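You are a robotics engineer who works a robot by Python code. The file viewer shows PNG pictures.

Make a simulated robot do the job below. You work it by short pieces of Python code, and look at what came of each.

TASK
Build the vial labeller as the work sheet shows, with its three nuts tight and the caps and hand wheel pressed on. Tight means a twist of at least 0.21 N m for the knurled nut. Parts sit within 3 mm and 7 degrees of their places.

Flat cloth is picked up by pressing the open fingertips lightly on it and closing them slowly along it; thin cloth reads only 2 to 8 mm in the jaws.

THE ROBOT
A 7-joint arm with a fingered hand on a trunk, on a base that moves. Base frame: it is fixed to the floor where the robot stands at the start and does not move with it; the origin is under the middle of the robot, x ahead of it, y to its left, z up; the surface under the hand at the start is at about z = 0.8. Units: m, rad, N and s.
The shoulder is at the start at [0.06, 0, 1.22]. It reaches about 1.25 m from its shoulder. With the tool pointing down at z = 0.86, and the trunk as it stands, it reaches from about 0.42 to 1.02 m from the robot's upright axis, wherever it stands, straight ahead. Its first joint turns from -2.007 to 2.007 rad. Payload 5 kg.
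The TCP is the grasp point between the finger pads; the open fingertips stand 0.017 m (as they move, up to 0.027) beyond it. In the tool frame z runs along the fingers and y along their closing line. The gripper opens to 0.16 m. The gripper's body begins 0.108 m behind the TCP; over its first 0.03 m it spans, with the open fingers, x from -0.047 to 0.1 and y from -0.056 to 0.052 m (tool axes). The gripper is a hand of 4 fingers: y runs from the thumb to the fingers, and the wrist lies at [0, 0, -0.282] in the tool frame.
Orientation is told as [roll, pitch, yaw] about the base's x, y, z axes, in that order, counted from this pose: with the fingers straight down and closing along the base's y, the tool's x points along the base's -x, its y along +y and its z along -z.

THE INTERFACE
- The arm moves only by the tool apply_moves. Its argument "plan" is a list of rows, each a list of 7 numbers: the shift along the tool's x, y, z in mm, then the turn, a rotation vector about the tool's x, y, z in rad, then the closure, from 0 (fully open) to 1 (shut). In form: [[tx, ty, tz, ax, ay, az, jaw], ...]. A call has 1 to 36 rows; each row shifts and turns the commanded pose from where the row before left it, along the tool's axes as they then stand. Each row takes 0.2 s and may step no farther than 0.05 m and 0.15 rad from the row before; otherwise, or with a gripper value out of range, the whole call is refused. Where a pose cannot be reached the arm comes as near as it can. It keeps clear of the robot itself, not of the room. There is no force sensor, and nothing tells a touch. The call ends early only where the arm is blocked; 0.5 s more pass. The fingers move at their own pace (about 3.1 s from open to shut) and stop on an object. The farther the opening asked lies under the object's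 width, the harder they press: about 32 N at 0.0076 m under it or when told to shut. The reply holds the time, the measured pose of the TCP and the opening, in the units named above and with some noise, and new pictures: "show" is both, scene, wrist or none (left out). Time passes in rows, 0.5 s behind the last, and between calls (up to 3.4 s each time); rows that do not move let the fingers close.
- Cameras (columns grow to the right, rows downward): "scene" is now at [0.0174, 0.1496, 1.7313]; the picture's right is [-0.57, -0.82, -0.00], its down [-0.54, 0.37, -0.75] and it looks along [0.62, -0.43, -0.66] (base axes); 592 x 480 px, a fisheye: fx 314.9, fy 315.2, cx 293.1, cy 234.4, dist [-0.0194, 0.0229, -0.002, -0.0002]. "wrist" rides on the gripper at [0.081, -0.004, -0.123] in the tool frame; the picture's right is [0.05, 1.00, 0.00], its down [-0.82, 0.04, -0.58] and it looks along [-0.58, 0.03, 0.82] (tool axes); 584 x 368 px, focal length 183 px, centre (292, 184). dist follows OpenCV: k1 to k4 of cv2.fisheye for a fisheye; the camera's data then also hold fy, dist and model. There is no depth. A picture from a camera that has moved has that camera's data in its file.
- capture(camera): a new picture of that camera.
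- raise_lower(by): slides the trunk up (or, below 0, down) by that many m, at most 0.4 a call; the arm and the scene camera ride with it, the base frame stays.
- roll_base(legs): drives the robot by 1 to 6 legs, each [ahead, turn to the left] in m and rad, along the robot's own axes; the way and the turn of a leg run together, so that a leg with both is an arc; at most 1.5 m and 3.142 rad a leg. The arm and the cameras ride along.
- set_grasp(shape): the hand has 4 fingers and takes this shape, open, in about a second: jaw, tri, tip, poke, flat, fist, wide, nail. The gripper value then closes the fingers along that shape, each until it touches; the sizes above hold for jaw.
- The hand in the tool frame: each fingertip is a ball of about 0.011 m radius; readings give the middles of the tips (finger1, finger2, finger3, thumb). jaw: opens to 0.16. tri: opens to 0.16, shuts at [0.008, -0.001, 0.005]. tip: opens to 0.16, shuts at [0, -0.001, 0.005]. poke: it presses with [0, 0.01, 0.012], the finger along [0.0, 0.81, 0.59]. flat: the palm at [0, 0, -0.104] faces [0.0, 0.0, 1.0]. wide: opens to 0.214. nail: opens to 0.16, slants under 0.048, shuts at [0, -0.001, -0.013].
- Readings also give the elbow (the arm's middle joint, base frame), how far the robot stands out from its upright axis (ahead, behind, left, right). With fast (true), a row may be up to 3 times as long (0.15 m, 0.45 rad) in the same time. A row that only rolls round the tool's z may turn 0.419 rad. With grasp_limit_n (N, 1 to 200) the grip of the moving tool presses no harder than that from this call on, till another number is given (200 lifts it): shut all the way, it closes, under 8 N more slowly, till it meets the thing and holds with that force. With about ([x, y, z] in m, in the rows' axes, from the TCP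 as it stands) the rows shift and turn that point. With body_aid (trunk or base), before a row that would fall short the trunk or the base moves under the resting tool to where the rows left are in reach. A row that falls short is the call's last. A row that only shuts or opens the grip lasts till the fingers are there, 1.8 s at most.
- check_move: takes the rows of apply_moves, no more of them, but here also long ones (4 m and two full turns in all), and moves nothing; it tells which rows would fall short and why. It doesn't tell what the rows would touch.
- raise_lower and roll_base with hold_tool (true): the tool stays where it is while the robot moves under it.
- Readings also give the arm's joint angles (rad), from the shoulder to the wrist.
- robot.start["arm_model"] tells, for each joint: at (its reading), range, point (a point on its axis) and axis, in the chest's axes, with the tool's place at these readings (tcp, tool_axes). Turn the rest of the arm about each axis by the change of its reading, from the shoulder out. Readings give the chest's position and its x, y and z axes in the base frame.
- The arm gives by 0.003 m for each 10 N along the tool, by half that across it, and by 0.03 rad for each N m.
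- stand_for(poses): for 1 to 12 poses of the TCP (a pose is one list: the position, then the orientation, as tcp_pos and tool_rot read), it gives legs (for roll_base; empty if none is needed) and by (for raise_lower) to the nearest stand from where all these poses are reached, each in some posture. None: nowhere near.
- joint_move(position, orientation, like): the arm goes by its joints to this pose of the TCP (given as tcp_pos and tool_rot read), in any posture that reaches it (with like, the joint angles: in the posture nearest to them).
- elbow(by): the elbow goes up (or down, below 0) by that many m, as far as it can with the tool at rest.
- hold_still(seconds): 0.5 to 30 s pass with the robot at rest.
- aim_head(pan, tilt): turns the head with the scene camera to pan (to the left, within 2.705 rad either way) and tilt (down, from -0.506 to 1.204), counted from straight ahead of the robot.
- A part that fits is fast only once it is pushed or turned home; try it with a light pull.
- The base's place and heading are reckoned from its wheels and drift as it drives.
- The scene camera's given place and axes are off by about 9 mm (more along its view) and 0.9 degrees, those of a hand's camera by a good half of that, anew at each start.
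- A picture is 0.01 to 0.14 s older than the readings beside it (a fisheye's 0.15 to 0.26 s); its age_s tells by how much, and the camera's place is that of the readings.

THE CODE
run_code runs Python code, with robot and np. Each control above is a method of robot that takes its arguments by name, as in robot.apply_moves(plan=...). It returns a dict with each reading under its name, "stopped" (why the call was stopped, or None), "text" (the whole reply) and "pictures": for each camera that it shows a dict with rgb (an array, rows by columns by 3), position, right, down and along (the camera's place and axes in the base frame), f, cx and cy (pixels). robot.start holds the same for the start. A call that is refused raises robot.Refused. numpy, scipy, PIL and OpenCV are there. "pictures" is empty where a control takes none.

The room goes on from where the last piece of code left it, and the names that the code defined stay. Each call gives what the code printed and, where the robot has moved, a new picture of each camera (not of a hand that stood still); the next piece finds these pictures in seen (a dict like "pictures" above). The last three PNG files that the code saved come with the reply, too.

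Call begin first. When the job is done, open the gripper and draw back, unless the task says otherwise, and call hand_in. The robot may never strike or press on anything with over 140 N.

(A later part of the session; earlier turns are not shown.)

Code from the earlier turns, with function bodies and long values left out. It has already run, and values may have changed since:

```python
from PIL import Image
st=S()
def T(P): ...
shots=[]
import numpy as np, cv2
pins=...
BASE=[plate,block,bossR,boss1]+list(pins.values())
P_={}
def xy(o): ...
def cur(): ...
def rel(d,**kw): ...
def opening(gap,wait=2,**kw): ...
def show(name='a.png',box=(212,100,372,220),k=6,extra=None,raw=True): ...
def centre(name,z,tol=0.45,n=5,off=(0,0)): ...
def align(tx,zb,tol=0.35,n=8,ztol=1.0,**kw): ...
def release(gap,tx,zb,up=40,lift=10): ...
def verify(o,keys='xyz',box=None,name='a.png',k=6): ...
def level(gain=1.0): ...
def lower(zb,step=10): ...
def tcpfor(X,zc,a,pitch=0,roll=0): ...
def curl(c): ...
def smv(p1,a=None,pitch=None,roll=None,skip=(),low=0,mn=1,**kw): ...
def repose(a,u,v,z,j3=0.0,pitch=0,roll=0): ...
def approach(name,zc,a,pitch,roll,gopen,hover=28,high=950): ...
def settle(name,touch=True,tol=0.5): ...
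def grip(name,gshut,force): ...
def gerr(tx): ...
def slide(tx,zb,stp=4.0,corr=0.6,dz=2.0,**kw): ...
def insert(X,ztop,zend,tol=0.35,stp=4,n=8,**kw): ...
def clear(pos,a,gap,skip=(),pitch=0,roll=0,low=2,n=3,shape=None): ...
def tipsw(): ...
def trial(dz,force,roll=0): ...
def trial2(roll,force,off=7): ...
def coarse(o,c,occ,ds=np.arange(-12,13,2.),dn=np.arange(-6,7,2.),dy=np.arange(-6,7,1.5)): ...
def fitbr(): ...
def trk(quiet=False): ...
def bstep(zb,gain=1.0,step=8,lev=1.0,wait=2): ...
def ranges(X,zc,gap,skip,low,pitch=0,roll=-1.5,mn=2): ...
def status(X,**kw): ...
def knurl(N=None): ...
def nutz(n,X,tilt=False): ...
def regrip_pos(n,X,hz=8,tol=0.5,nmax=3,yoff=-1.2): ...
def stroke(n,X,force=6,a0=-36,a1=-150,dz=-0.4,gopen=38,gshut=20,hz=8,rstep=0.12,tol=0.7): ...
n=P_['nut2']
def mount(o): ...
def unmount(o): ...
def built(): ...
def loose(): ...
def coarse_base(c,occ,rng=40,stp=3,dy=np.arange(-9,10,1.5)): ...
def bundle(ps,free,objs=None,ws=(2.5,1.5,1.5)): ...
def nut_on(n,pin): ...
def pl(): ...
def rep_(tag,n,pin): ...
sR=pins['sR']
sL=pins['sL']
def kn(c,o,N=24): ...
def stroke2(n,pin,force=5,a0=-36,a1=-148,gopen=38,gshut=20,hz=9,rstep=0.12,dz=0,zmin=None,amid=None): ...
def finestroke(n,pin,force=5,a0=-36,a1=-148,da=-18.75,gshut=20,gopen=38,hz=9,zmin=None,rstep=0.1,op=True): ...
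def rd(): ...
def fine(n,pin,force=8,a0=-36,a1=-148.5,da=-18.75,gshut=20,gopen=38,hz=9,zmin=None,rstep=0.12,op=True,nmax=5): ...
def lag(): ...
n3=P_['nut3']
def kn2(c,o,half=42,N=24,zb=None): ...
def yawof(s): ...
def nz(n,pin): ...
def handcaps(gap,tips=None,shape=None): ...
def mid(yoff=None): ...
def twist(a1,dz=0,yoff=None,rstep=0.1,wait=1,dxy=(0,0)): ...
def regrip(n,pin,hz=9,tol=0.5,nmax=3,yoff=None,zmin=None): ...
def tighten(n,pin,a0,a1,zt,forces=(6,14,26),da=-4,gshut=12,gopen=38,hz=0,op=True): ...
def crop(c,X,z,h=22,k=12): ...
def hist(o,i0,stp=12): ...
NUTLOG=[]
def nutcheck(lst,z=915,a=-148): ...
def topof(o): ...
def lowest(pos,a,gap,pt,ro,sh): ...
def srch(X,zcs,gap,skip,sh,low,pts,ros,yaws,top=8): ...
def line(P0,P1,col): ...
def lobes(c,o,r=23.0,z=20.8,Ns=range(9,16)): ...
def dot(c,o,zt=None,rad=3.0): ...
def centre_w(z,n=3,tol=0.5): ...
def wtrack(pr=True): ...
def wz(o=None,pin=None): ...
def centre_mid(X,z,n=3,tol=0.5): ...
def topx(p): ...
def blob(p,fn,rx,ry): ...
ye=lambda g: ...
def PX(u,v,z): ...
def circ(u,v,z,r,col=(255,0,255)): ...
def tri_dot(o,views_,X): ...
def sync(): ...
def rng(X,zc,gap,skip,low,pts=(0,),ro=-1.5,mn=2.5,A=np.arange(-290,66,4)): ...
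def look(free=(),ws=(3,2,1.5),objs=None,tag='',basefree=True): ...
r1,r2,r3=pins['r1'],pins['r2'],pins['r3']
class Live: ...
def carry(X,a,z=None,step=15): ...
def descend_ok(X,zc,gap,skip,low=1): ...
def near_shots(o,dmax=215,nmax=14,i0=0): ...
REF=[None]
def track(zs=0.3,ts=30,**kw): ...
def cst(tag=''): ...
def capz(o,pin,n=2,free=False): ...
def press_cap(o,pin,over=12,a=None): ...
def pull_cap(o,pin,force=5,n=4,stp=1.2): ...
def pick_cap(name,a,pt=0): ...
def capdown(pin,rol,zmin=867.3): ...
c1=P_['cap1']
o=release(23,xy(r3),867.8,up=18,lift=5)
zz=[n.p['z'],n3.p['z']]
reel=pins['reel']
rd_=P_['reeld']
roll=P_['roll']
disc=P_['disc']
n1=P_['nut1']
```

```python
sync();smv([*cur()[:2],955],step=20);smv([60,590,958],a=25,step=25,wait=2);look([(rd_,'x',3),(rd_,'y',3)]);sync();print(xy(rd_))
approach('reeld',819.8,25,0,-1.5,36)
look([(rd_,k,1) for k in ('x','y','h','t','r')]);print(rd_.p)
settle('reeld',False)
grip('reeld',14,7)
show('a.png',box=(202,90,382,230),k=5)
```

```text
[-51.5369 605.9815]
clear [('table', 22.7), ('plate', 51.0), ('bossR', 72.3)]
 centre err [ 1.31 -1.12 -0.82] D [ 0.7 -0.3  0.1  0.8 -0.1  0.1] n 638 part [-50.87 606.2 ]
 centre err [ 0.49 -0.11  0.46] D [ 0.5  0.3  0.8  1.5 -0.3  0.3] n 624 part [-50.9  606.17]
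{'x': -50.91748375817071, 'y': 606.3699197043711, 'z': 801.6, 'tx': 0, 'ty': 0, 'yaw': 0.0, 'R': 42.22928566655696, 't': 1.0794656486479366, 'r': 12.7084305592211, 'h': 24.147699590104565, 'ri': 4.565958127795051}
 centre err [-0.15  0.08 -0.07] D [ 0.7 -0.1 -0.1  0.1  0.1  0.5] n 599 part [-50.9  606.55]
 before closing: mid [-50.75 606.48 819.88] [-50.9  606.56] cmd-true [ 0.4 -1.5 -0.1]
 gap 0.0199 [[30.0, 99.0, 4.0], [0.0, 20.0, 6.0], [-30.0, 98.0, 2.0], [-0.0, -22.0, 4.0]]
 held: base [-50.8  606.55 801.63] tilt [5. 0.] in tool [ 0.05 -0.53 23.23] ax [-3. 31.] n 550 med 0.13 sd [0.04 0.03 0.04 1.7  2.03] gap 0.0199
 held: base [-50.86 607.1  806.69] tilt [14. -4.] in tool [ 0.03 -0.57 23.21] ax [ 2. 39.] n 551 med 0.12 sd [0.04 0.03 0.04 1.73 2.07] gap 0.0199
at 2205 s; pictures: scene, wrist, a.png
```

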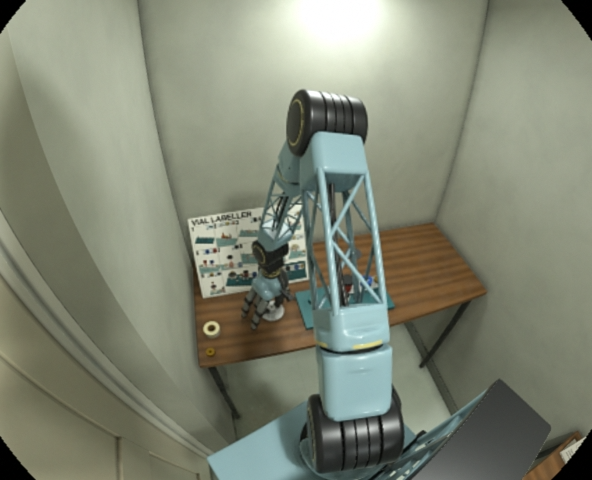

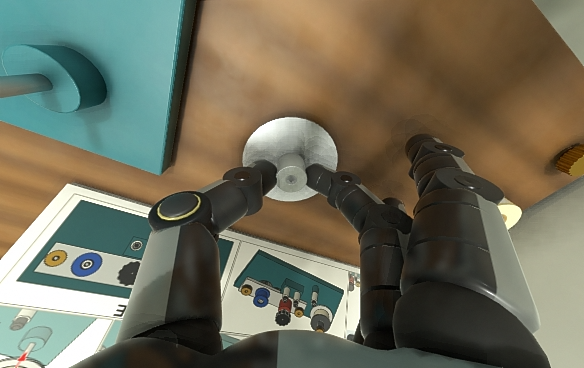

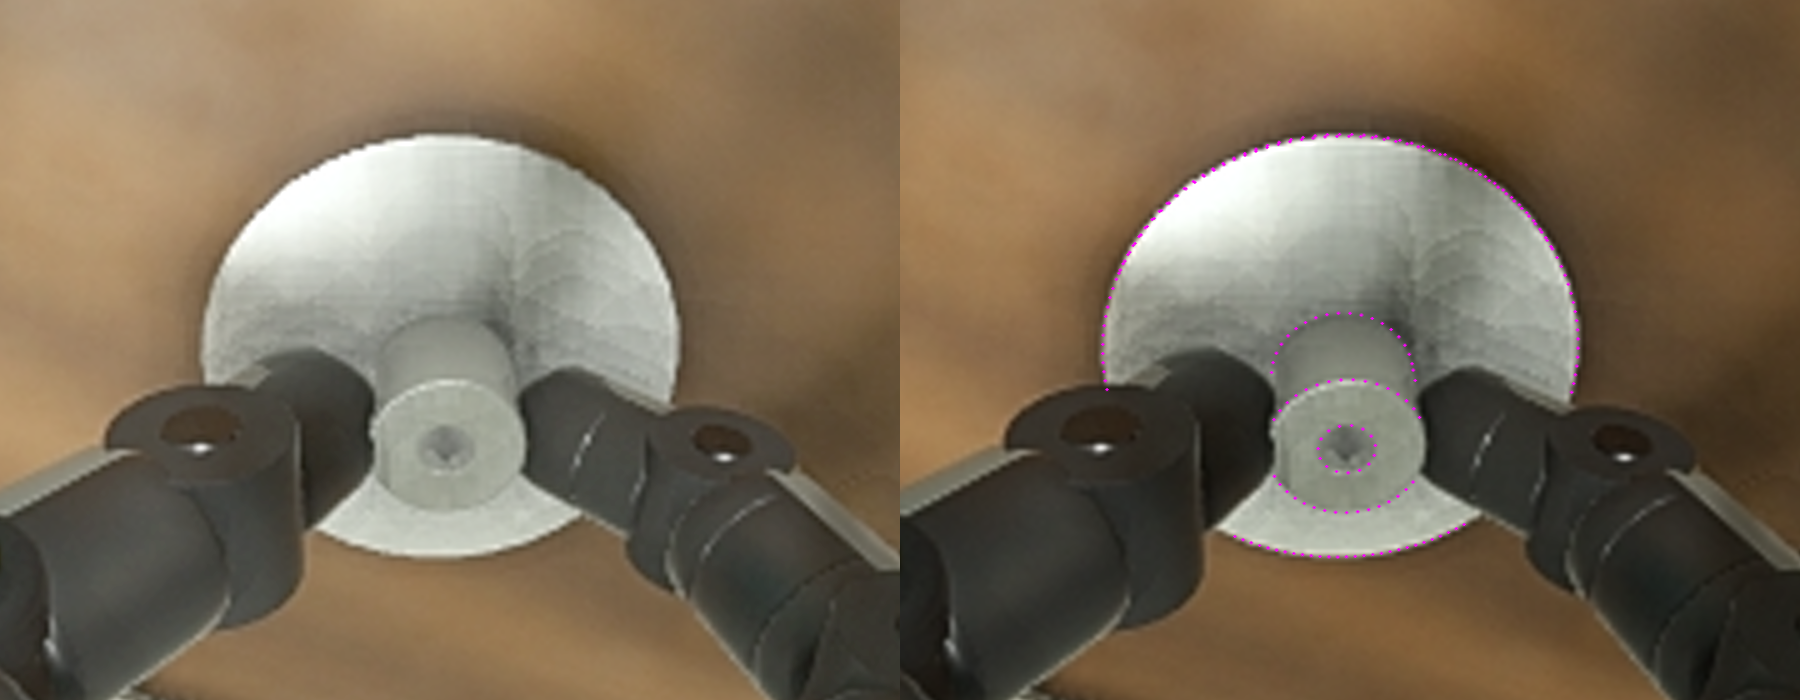

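```python
rel([0,0,20],step=8);sync();smv([*cur()[:2],935],step=15,low=1.5)
smv([45,640,935],step=15,wait=2,low=1.5);p0=dict(reel.p);look([(reel,'x',0.5),(reel,'y',0.5),(reel,'h',1)]);print('reel shift',[round(reel.p[k]-p0[k],2) for k in 'xyh'],pl());reel.p.update(p0);sync();track(zs=0.05)
carry(xy(reel),20);sync();level();look();track(zs=0.05);print(st.pitch,st.roll)
descend_ok(xy(reel),855,34,['reeld','reel'],1.5)
lower(902,step=5);ok=insert(Live(reel),893.8,839.5,stp=5,tol=0.4,n=10);print(ok,pl())
show('a.png',box=(202,90,382,230),k=5)
```

```text
reel shift [-0.05, -0.14, -0.13] plate [215.6 580. ] -4.5 q 0.28
 held: base [ 44.81 638.17 911.52] tilt [13. -8.] in tool [-0.05 -0.62 23.22] ax [ 4. 41.] n 538 med 0.12 sd [0.04 0.03 0.04 1.6  2.07] gap 0.0199
 held: base [ 96.42 604.98 910.83] tilt [17. -8.] in tool [-0.13 -0.6  23.23] ax [ 5. 43.] n 543 med 0.14 sd [0.04 0.03 0.04 1.61 2.07] gap 0.0199
[0.885, 0.634, 0.363, 2.075, -0.384, 0.504, -1.799]
 held: base [ 96.11 604.78 910.53] tilt [-2. -3.] in tool [-0.15 -0.6  23.23] ax [ 6. 44.] n 538 med 0.15 sd [0.04 0.03 0.04 1.78 2.17] gap 0.0199
0.755232876324611 -2.251460216923911
descent clearance ('bossR', 10.5)
 held: base [ 96.36 605.01 901.37] tilt [-5. -2.] in tool [-0.11 -0.59 23.25] ax [ 4. 42.] n 536 med 0.15 sd [0.04 0.03 0.04 1.67 2.13] gap 0.0199
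 held: base [ 96.27 605.22 896.78] tilt [-7.  1.] in tool [-0.13 -0.59 23.26] ax [ 3. 38.] n 533 med 0.14 sd [0.04 0.03 0.04 1.58 2.07] gap 0.02
 align err [-0.17  0.    0.03] tilt [-7.  1.] in tool [-0.13 -0.6  23.26] gap 20.0 D [0.2 0.1 0.6 1.2 1.3 0. ]
 down err [ 0.03  0.73 -3.72] tilt [-6.  7.] in tool [-0.21 -0.56 23.26] gap 20.0 cmd-true [0.2 0.3 0.7]
 down err [ 0.07  0.41 -2.26] tilt [ 3. 10.] in tool [-0.37 -0.58 23.26] gap 20.0 cmd-true [0.3 0.4 0.2]
 down err [-0.08  0.08  0.09] tilt [-6.  7.] in tool [-0.21 -0.57 23.26] gap 20.0 cmd-true [ 0.2 -0.1  0.5]
 slide base err [  0.8    0.13 -46.37] grip err [0.55 0.7 ] tilt [31. 14.] gap 20.0 dz 0.9
 slide base err [  0.47   0.36 -42.15] grip err [0.37 0.4 ] tilt [2. 6.] gap 20.0 dz 0.1
 slide base err [  0.3    0.18 -37.3 ] grip err [0.19 0.3 ] tilt [7. 6.] gap 20.0 dz -0.0
 slide base err [  0.69  -0.35 -31.46] grip err [ 0.58 -0.33] tilt [1. 6.] gap 20.0 dz 0.8
 slide base err [ -0.39  -0.26 -25.56] grip err [-0.53 -0.41] tilt [-8.  7.] gap 20.2 dz 1.8
 slide base err [ -0.09  -0.64 -21.92] grip err [-0.16 -0.62] tilt [1. 4.] gap 19.7 dz 0.4
 slide base err [  0.54   0.24 -16.75] grip err [0.46 0.35] tilt [6. 5.] gap 19.7 dz 0.6
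 ?? base fit: moved 0.12 q 0.44
 slide base err [ -0.22   0.11 -11.46] grip err [-0.32  0.16] tilt [3. 5.] gap 19.7 dz 0.9
 slide base err [ 0.42 -0.19 -6.6 ] grip err [ 0.35 -0.12] tilt [4. 4.] gap 19.7 dz 0.8
 ?? base fit: moved 0.19 q 0.46
 slide base err [ 0.03 -0.13 -1.77] grip err [-0.02 -0.06] tilt [4. 3.] gap 19.7 dz 0.6
 ?? base fit: moved 0.2 q 0.47
 slide base err [ 0.37 -0.49  0.1 ] grip err [ 0.32 -0.41] tilt [4. 2.] gap 19.7 dz 0.7
True plate [215.  580.7] -5.5 q 0.47
at 2226 s; pictures: scene, wrist, a.png
```

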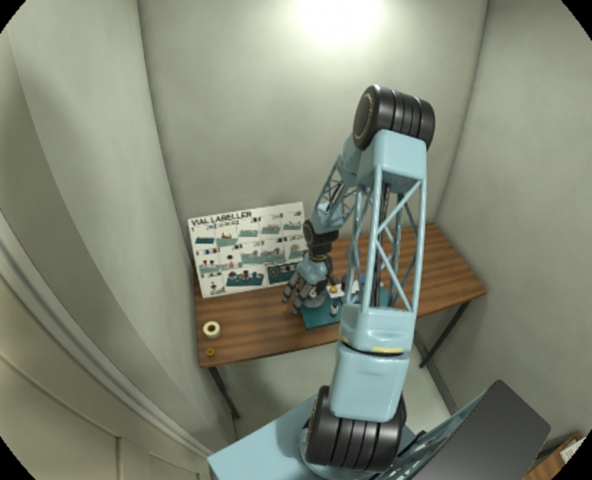

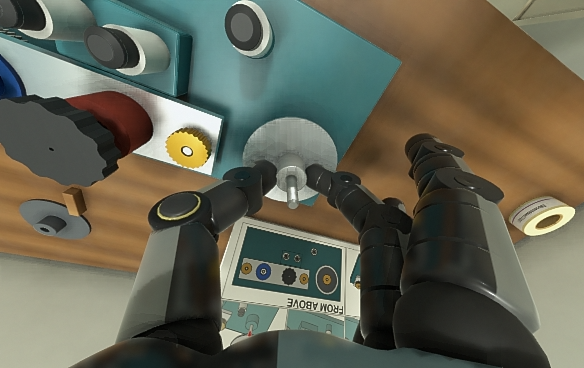

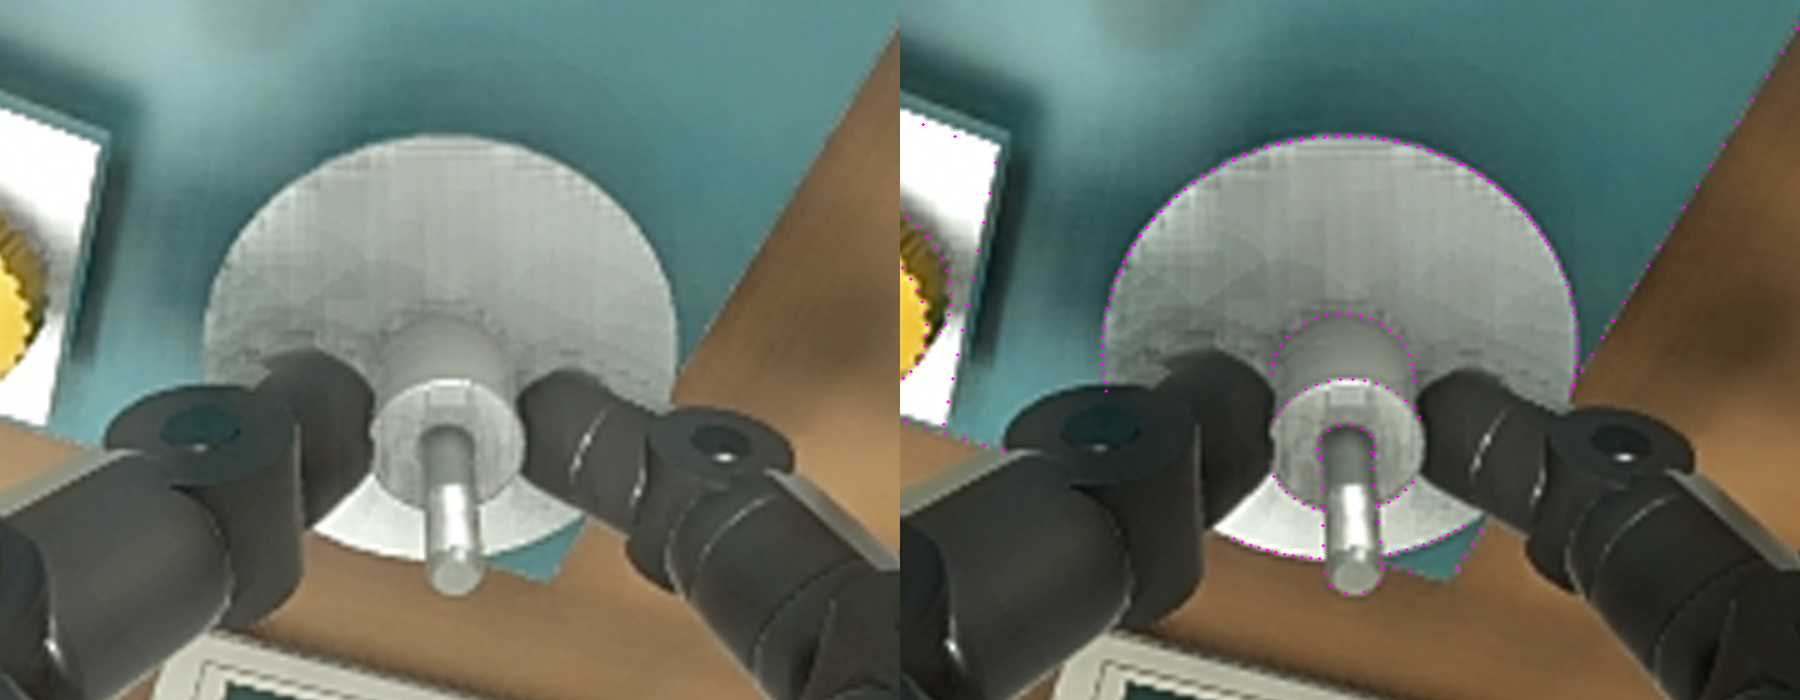

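```python
rel([0,0,-1.8],wait=2);status(Live(reel))
o=release(36,xy(reel),837.8,up=25,lift=6);verify(o,'xyz',name='b.png',box=(212,80,372,210),k=5);mount(o);sync();smv([*cur()[:2],955],step=15)
smv([-120,570,958],a=82,pitch=0,roll=-1.5,step=20,wait=2);print(st.r['joint angles'],st.r['joints allow a turn about the tool\'s z of'],T(st.r['elbow']).round(2))
sync()
for a in (74,78,82,86,90,94):
    print(a,[(pt,clear(tcpfor(xy(roll),816,a,pt,-1.5),a,66,['roll'],pt,-1.5,1)) for pt in (0,-5)])
```

```text
base err [ 0.13 -0.81] z 838.58 grip err [ 0.05 -0.66] tilt [8. 5.] in tool [-0.34 -0.68 23.01] gap 20.1 dz -0.2 tcpz 861.6
 verify reeld {'x': np.float64(-0.33), 'y': np.float64(0.63), 'z': 1.25} sd [0.26 0.27 0.16]
 ?? base fit: moved 0.05 q 0.43
[0.712, 0.614, 0.642, 2.157, -0.642, 0.586, -2.232] [6.283, -1.222] [0.06 0.36 1.61]
74 [(0, [('wall', -5.7), ('nut1', 5.0), ('table', 12.2)]), (-5, [('wall', -4.0), ('nut1', 3.9), ('table', 9.6)])]
78 [(0, [('wall', 2.1), ('nut1', 8.5), ('table', 12.2)]), (-5, [('wall', 3.9), ('nut1', 7.7), ('table', 9.6)])]
82 [(0, [('wall', 10.2), ('nut1', 11.4), ('table', 12.2)]), (-5, [('table', 9.6), ('wall', 12.0), ('nut1', 12.1)])]
86 [(0, [('nut1', 7.2), ('table', 12.2), ('wall', 18.0)]), (-5, [('nut1', 8.2), ('table', 9.6), ('wall', 20.4)])]
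90 [(0, [('nut1', 4.1), ('table', 12.2), ('wall', 19.6)]), (-5, [('nut1', 5.5), ('table', 9.6), ('wall', 28.3)])]
94 [(0, [('nut1', 2.3), ('table', 12.2), ('wall', 17.0)]), (-5, [('nut1', 4.0), ('table', 9.6), ('wall', 28.7)])]
at 2235 s; pictures: scene, wrist, b.png
```

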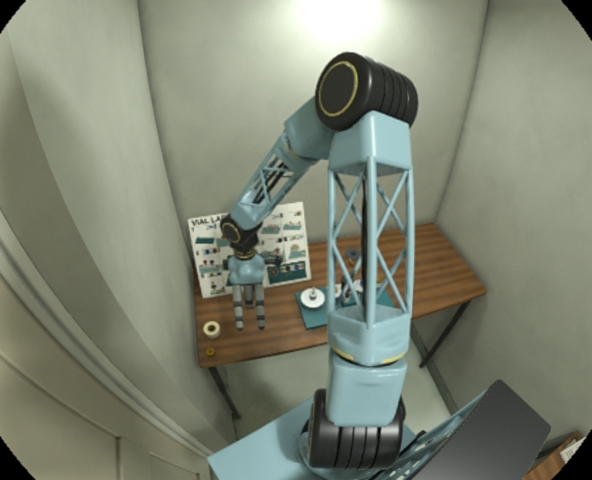

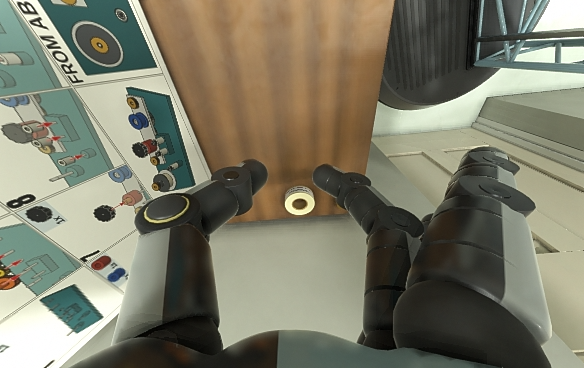

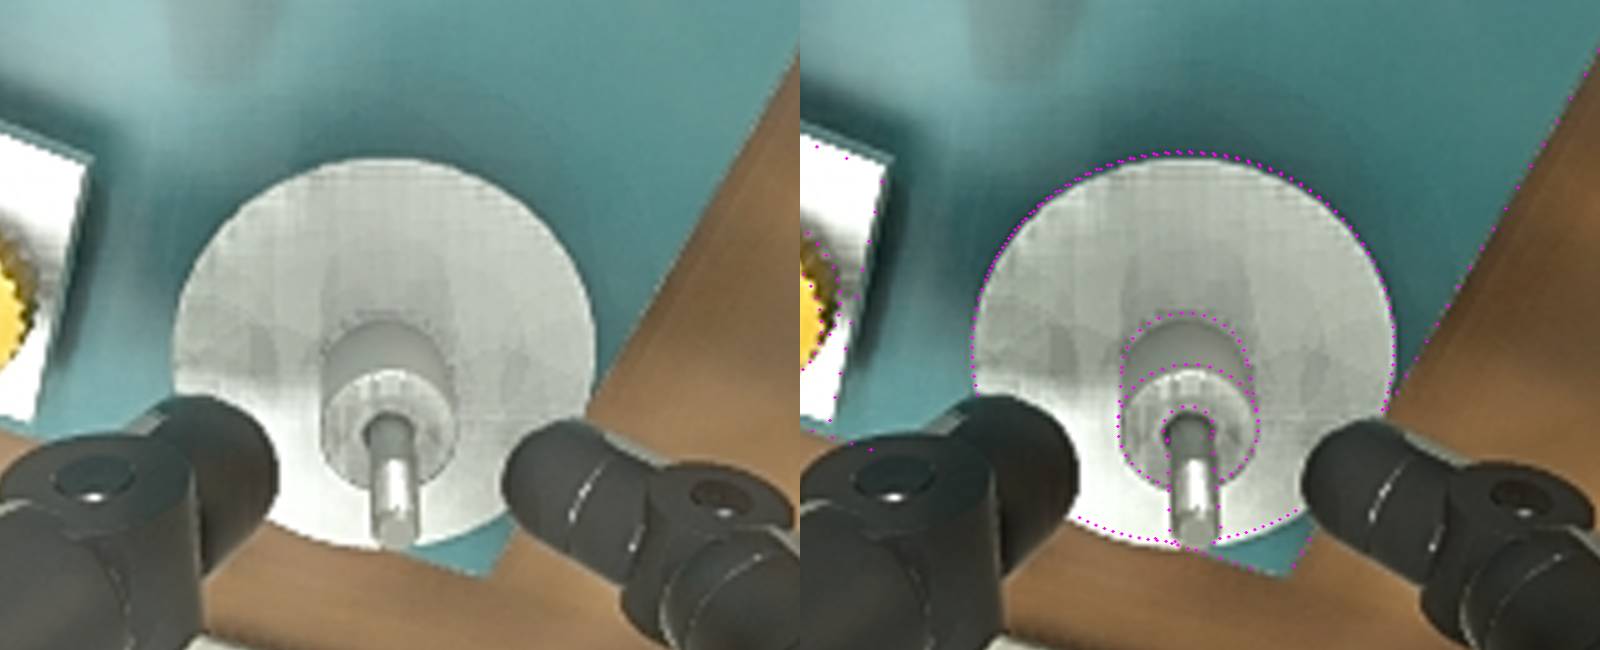

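```python
rd_.p['z']+=1.25;rd_.p['x']-=0.2;rd_.p['y']+=0.4
opening(66,wait=0);t=tcpfor(xy(roll),816.5,84,-4,-1.5)
smv([t[0]+35,t[1],930],a=84,pitch=-4,step=15,wait=2,low=1);look([(roll,'x',2),(roll,'y',2),(n1,'x',2),(n1,'y',2)]);print(xy(roll),xy(n1),(cur()-st.t).round(1));sync()
smv([t[0]+35,t[1],880],step=12,wait=1,low=1);sync()
t=tcpfor(xy(roll),816.5,84,-4,-1.5);smv(t+[0,0,30],step=8,wait=2,skip=['roll'],low=1);centre('roll',t[2]+30,tol=1,n=3);st.zt=t[2];sync()
print(clear(t,84,66,['roll'],-4,-1.5,1),st.r['joint angles'])
show('a.png',box=(152,70,584,300),k=2)
```

```text
[-271.956   568.0234] [-285.653   481.2575] [-0.2 -2.1 -2.1]
 centre err [ 0.83 -0.92 -0.72] D [ 0.1  0.3  0.   0.2  0.5 -0.1] n 390 part [-271.93  567.89]
[('nut1', 9.5), ('table', 10.6), ('wall', 15.2)] [0.34, 0.826, 0.485, 2.049, -0.738, 0.415, -1.967]
at 2243 s; pictures: scene, wrist, a.png
```

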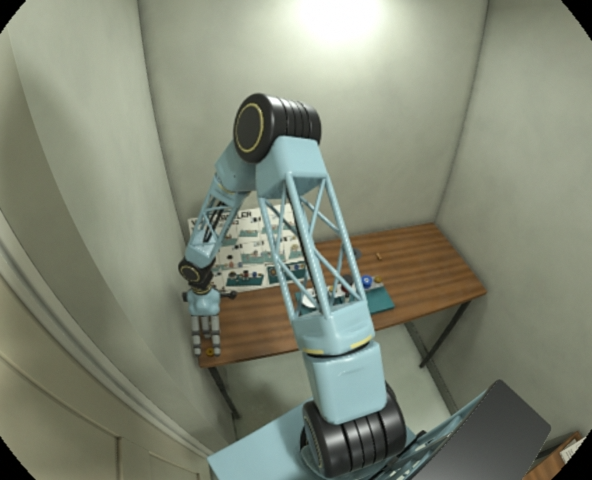

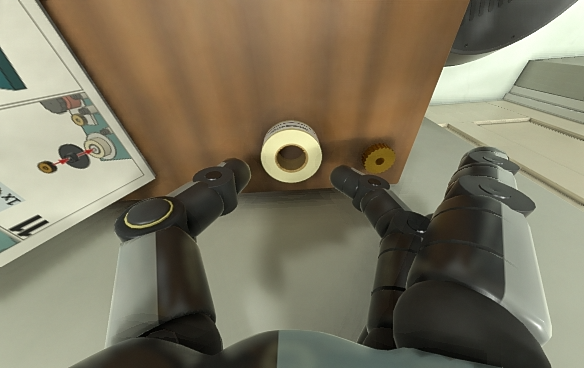

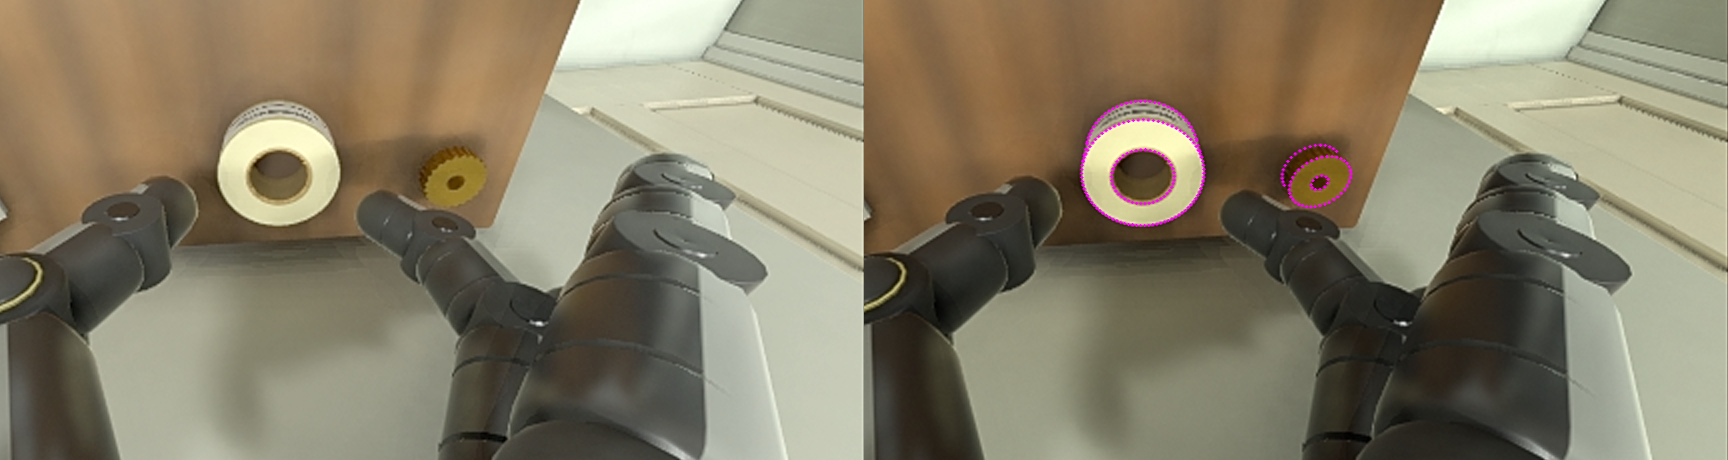

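```python
import inspect
print(cur())
look(); show()
```

```text
[-272.3829  568.8854  852.2002]
at 2243 s; pictures: a.png
```

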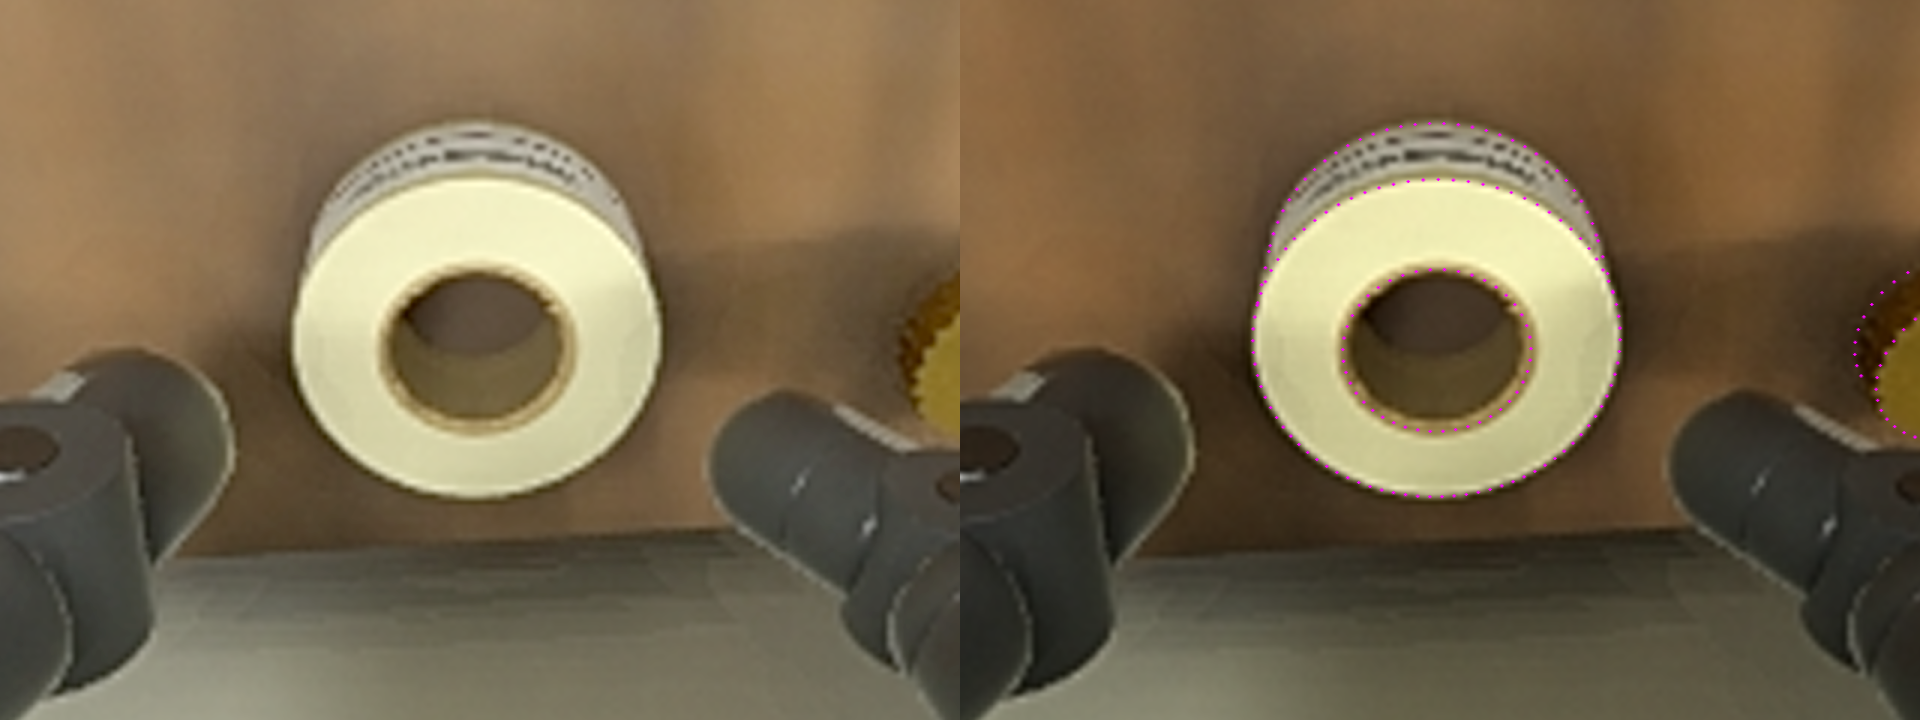

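```python
print(st.zt, st.t)
settle('roll',False); show()
```

```text
821.4861110498726 [-272.394   568.8845  852.1991]
 centre err [ 0.58 -0.27 -0.23] D [-0.4  0.6 -0.2  0.4  0.4 -0.6] n 410 part [-271.83  567.92]
 centre err [ 0.71 -0.31 -0.07] D [-0.4  0.6 -0.3  0.4  0.5 -0.5] n 413 part [-271.83  567.89]
 centre err [-0.54 -0.05  0.16] D [-0.2  0.5  0.1  0.5  0.4 -0.4] n 409 part [-271.94  567.9 ]
 centre err [-0.49  0.    0.18] D [-0.1  0.5  0.1  0.4  0.4 -0.4] n 408 part [-271.91  567.91]
 before closing: mid [-271.41  567.96  816.32] [-271.91  567.95] cmd-true [-0.7  0.3  0. ]
at 2247 s; pictures: scene, wrist, a.png
```

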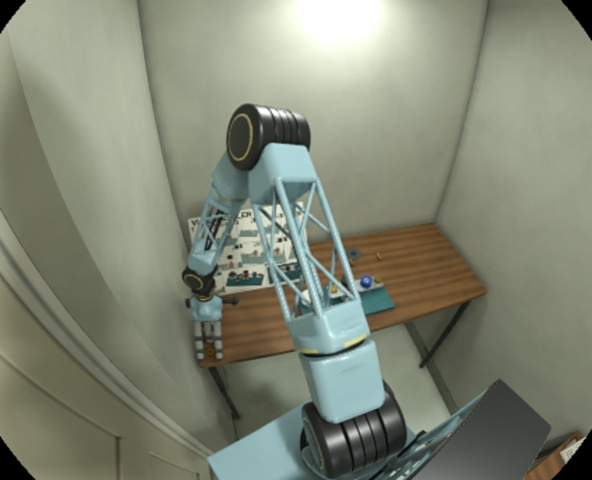

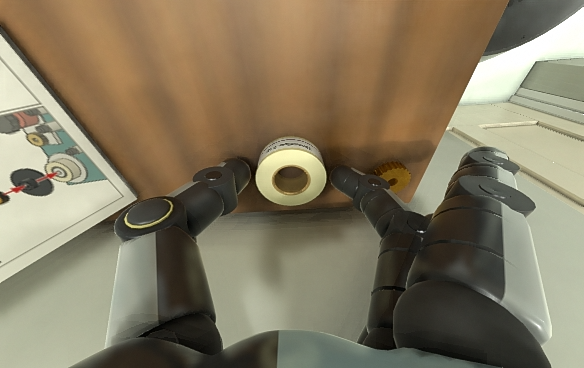

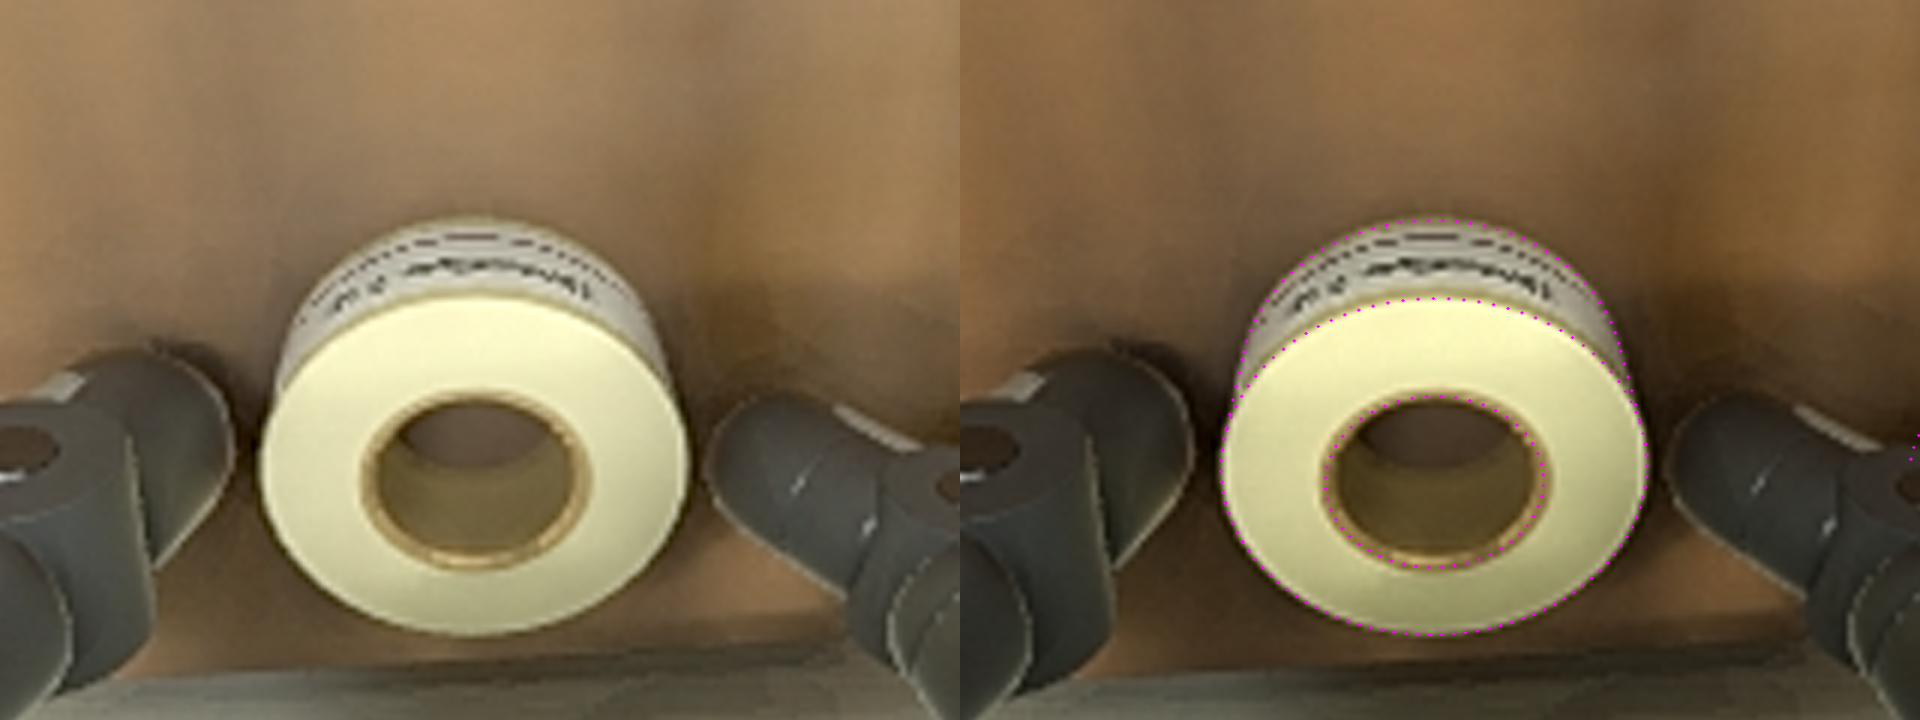

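```python
grip('roll',46,5); show()
```

```text
gap 0.0501 [[30.0, 102.0, -1.0], [0.0, 35.0, 6.0], [-30.0, 102.0, 0.0], [-1.0, -38.0, 4.0]]
 held: base [-271.79  568.4   801.61] tilt [-3. -2.] in tool [ 0.66 -0.8  19.38] ax [-74.  20.] n 462 med 0.13 sd [0.04 0.03 0.05 2.48 1.79] gap 0.0501
 held: base [-272.    568.97  806.41] tilt [-5. -4.] in tool [ 0.75 -0.8  19.35] ax [-76.  20.] n 462 med 0.14 sd [0.04 0.03 0.05 2.55 1.82] gap 0.0501
at 2250 s; pictures: scene, wrist, a.png
```

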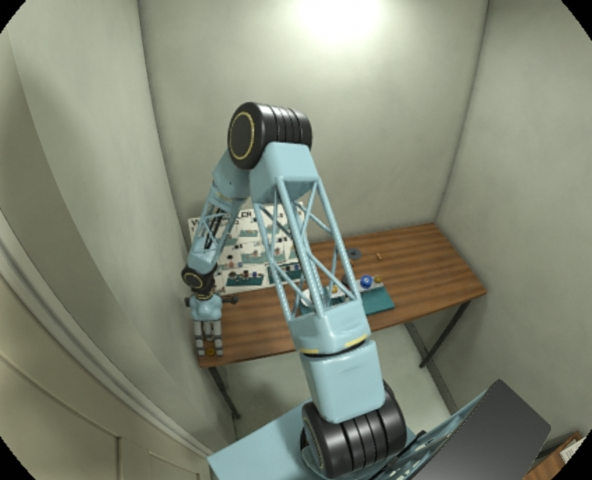

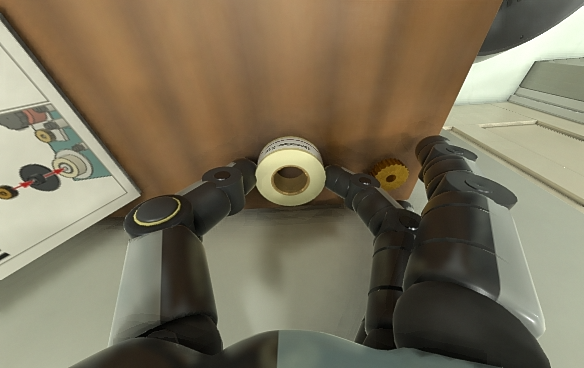

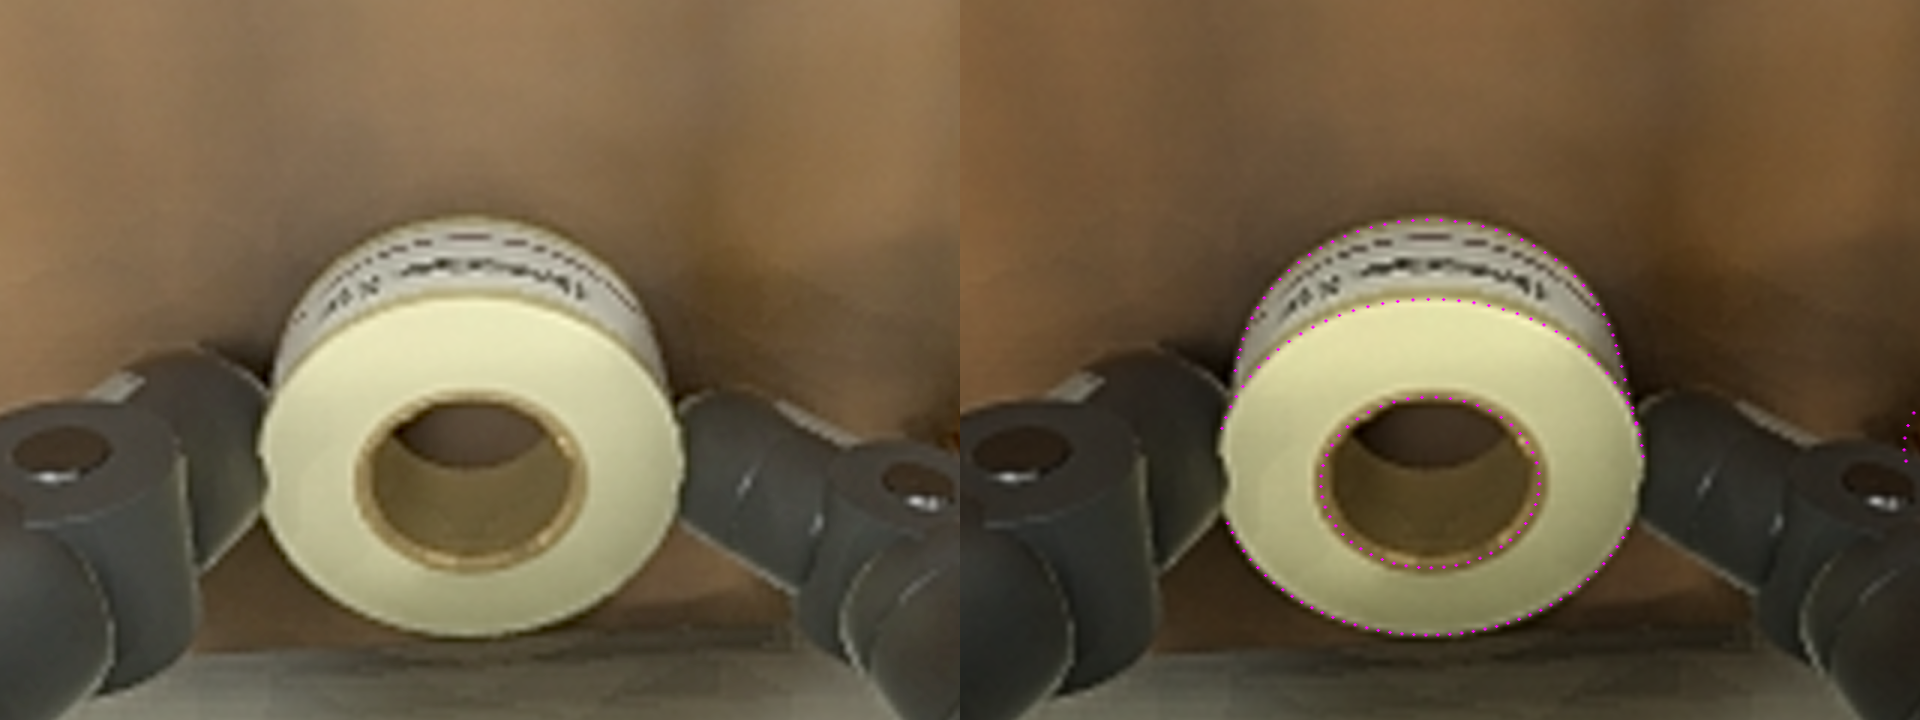

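```python
rel([0,0,40],step=8,wait=1);look();track(zs=0.05)
smv([cur()[0]+40,cur()[1],cur()[2]+30],step=10,low=1);look();track(zs=0.05)
print(rng(xy(reel),841.5+14.5,66,['roll','reeld'],1))
carry(xy(reel),20); sync(); track(zs=0.05); show()
```

```text
held: base [-272.03  568.12  847.14] tilt [-6. -7.] in tool [ 0.91 -0.78 19.33] ax [-79.  18.] n 462 med 0.16 sd [0.04 0.03 0.05 2.6  1.86] gap 0.0501
 held: base [-231.66  567.76  876.37] tilt [-10.  -8.] in tool [ 0.99 -0.78 19.35] ax [-80.  16.] n 442 med 0.16 sd [0.04 0.03 0.05 2.77 2.2 ] gap 0.0501
  pitch 0 [(-290, -266, 'best', -290, ('bossR', 23.1)), (-238, -230, 'best', -234, ('rol1', 9.5)), (-142, 62, 'best', -130, ('bossR', 23.1))]
None
 held: base [ 97.38 602.71 909.32] tilt [ 2. 21.] in tool [ 0.59 -0.82 19.4 ] ax [-63.  13.] n 462 med 0.23 sd [0.04 0.04 0.05 2.18 3.15] gap 0.0501
[0.934, 0.63, 0.389, 2.121, -0.4, 0.415, -1.801]
 held: base [ 97.44 602.71 909.31] tilt [ 2. 25.] in tool [ 0.58 -0.81 19.41] ax [-62.  10.] n 461 med 0.24 sd [0.04 0.04 0.05 2.2  3.25] gap 0.0501
at 2261 s; pictures: scene, wrist, a.png
```

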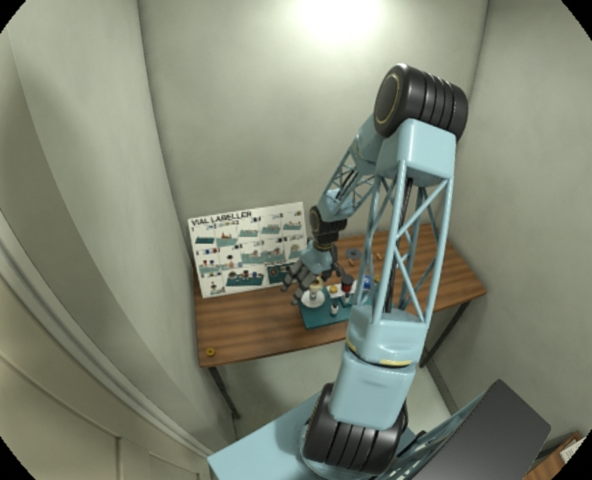

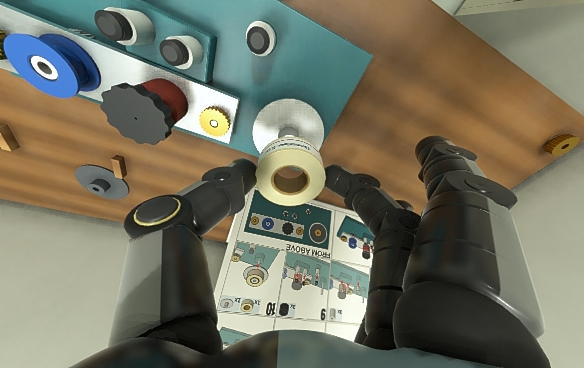

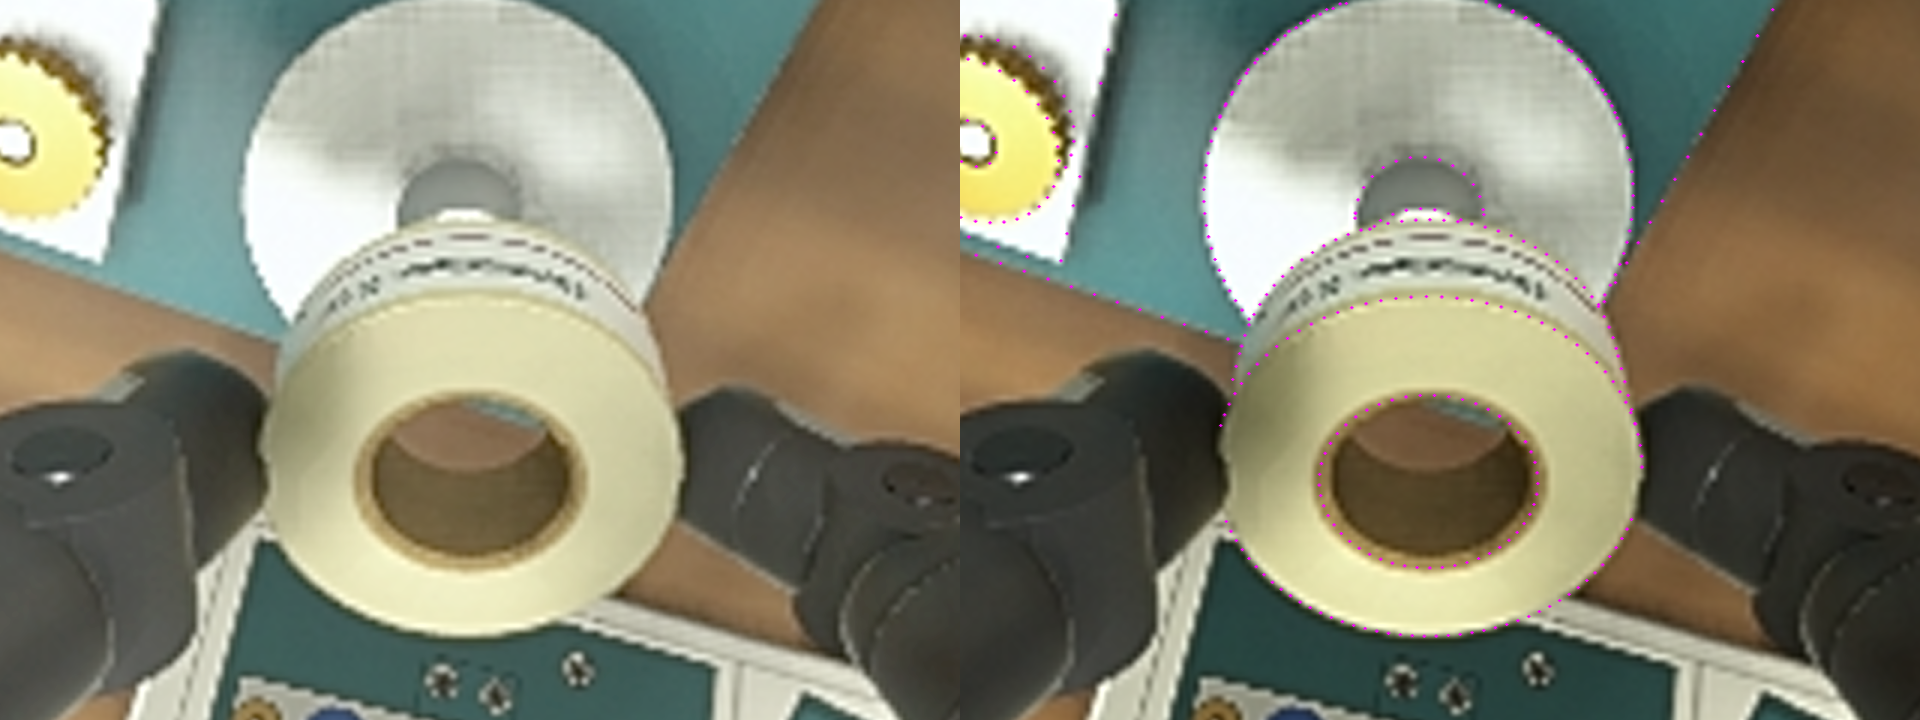

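```python
level();look();track(zs=0.05)
descend_ok(xy(reel),841.5+14.5,66,['roll','reeld','reel'],1)
align(Live(reel),900,tol=0.6,n=4)
lower(875,step=6);align(Live(reel),868,tol=0.4,n=6);show()
```

```text
held: base [ 97.57 603.25 910.12] tilt [5. 3.] in tool [ 0.58 -0.79 19.42] ax [-60.   4.] n 464 med 0.27 sd [0.04 0.04 0.05 2.14 3.19] gap 0.0501
descent clearance ('nut3', 11.0)
 align err [ -1.06   2.91 -10.1 ] tilt [6. 8.] in tool [ 0.59 -0.76 19.44] gap 50.1 D [ 0.  -0.1  0.4  0.3  0.5  0. ]
 align err [ 0.29  0.86 -3.45] tilt [ 9. 16.] in tool [ 0.56 -0.74 19.45] gap 50.1 D [ 0.2 -0.1  0.8  0.2 -0.5 -0. ]
 align err [ 0.01 -0.21 -0.39] tilt [ 9. 18.] in tool [ 0.57 -0.72 19.46] gap 50.1 D [-0.3  0.3  0.5  0.1 -0.4  0.4]
 held: base [ 95.6  606.48 874.6 ] tilt [-3. 16.] in tool [ 0.75 -0.65 19.49] ax [-64. -12.] n 468 med 0.31 sd [0.04 0.04 0.05 2.38 3.31] gap 0.0501
 align err [ 0.85 -0.6  -6.56] tilt [-4. 10.] in tool [ 0.73 -0.65 19.52] gap 50.1 D [ 0.1  0.3  0.9  1.4 -0.7  0.1]
 align err [-0.59  0.01 -0.04] tilt [1. 9.] in tool [ 0.65 -0.7  19.54] gap 50.1 D [-0.  -0.2  0.3  1.  -0.8  0.1]
 align err [0.75 0.9  0.14] tilt [4. 7.] in tool [ 0.61 -0.75 19.54] gap 50.1 D [ 0.  -0.4  0.4  1.4 -1.1  0.4]
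 align err [ 0.19 -0.03 -0.97] tilt [ 2. 14.] in tool [ 0.66 -0.69 19.54] gap 50.1 D [-0.5  0.8  0.6  1.6  0.8 -0.6]
at 2268 s; pictures: scene, wrist, a.png
```

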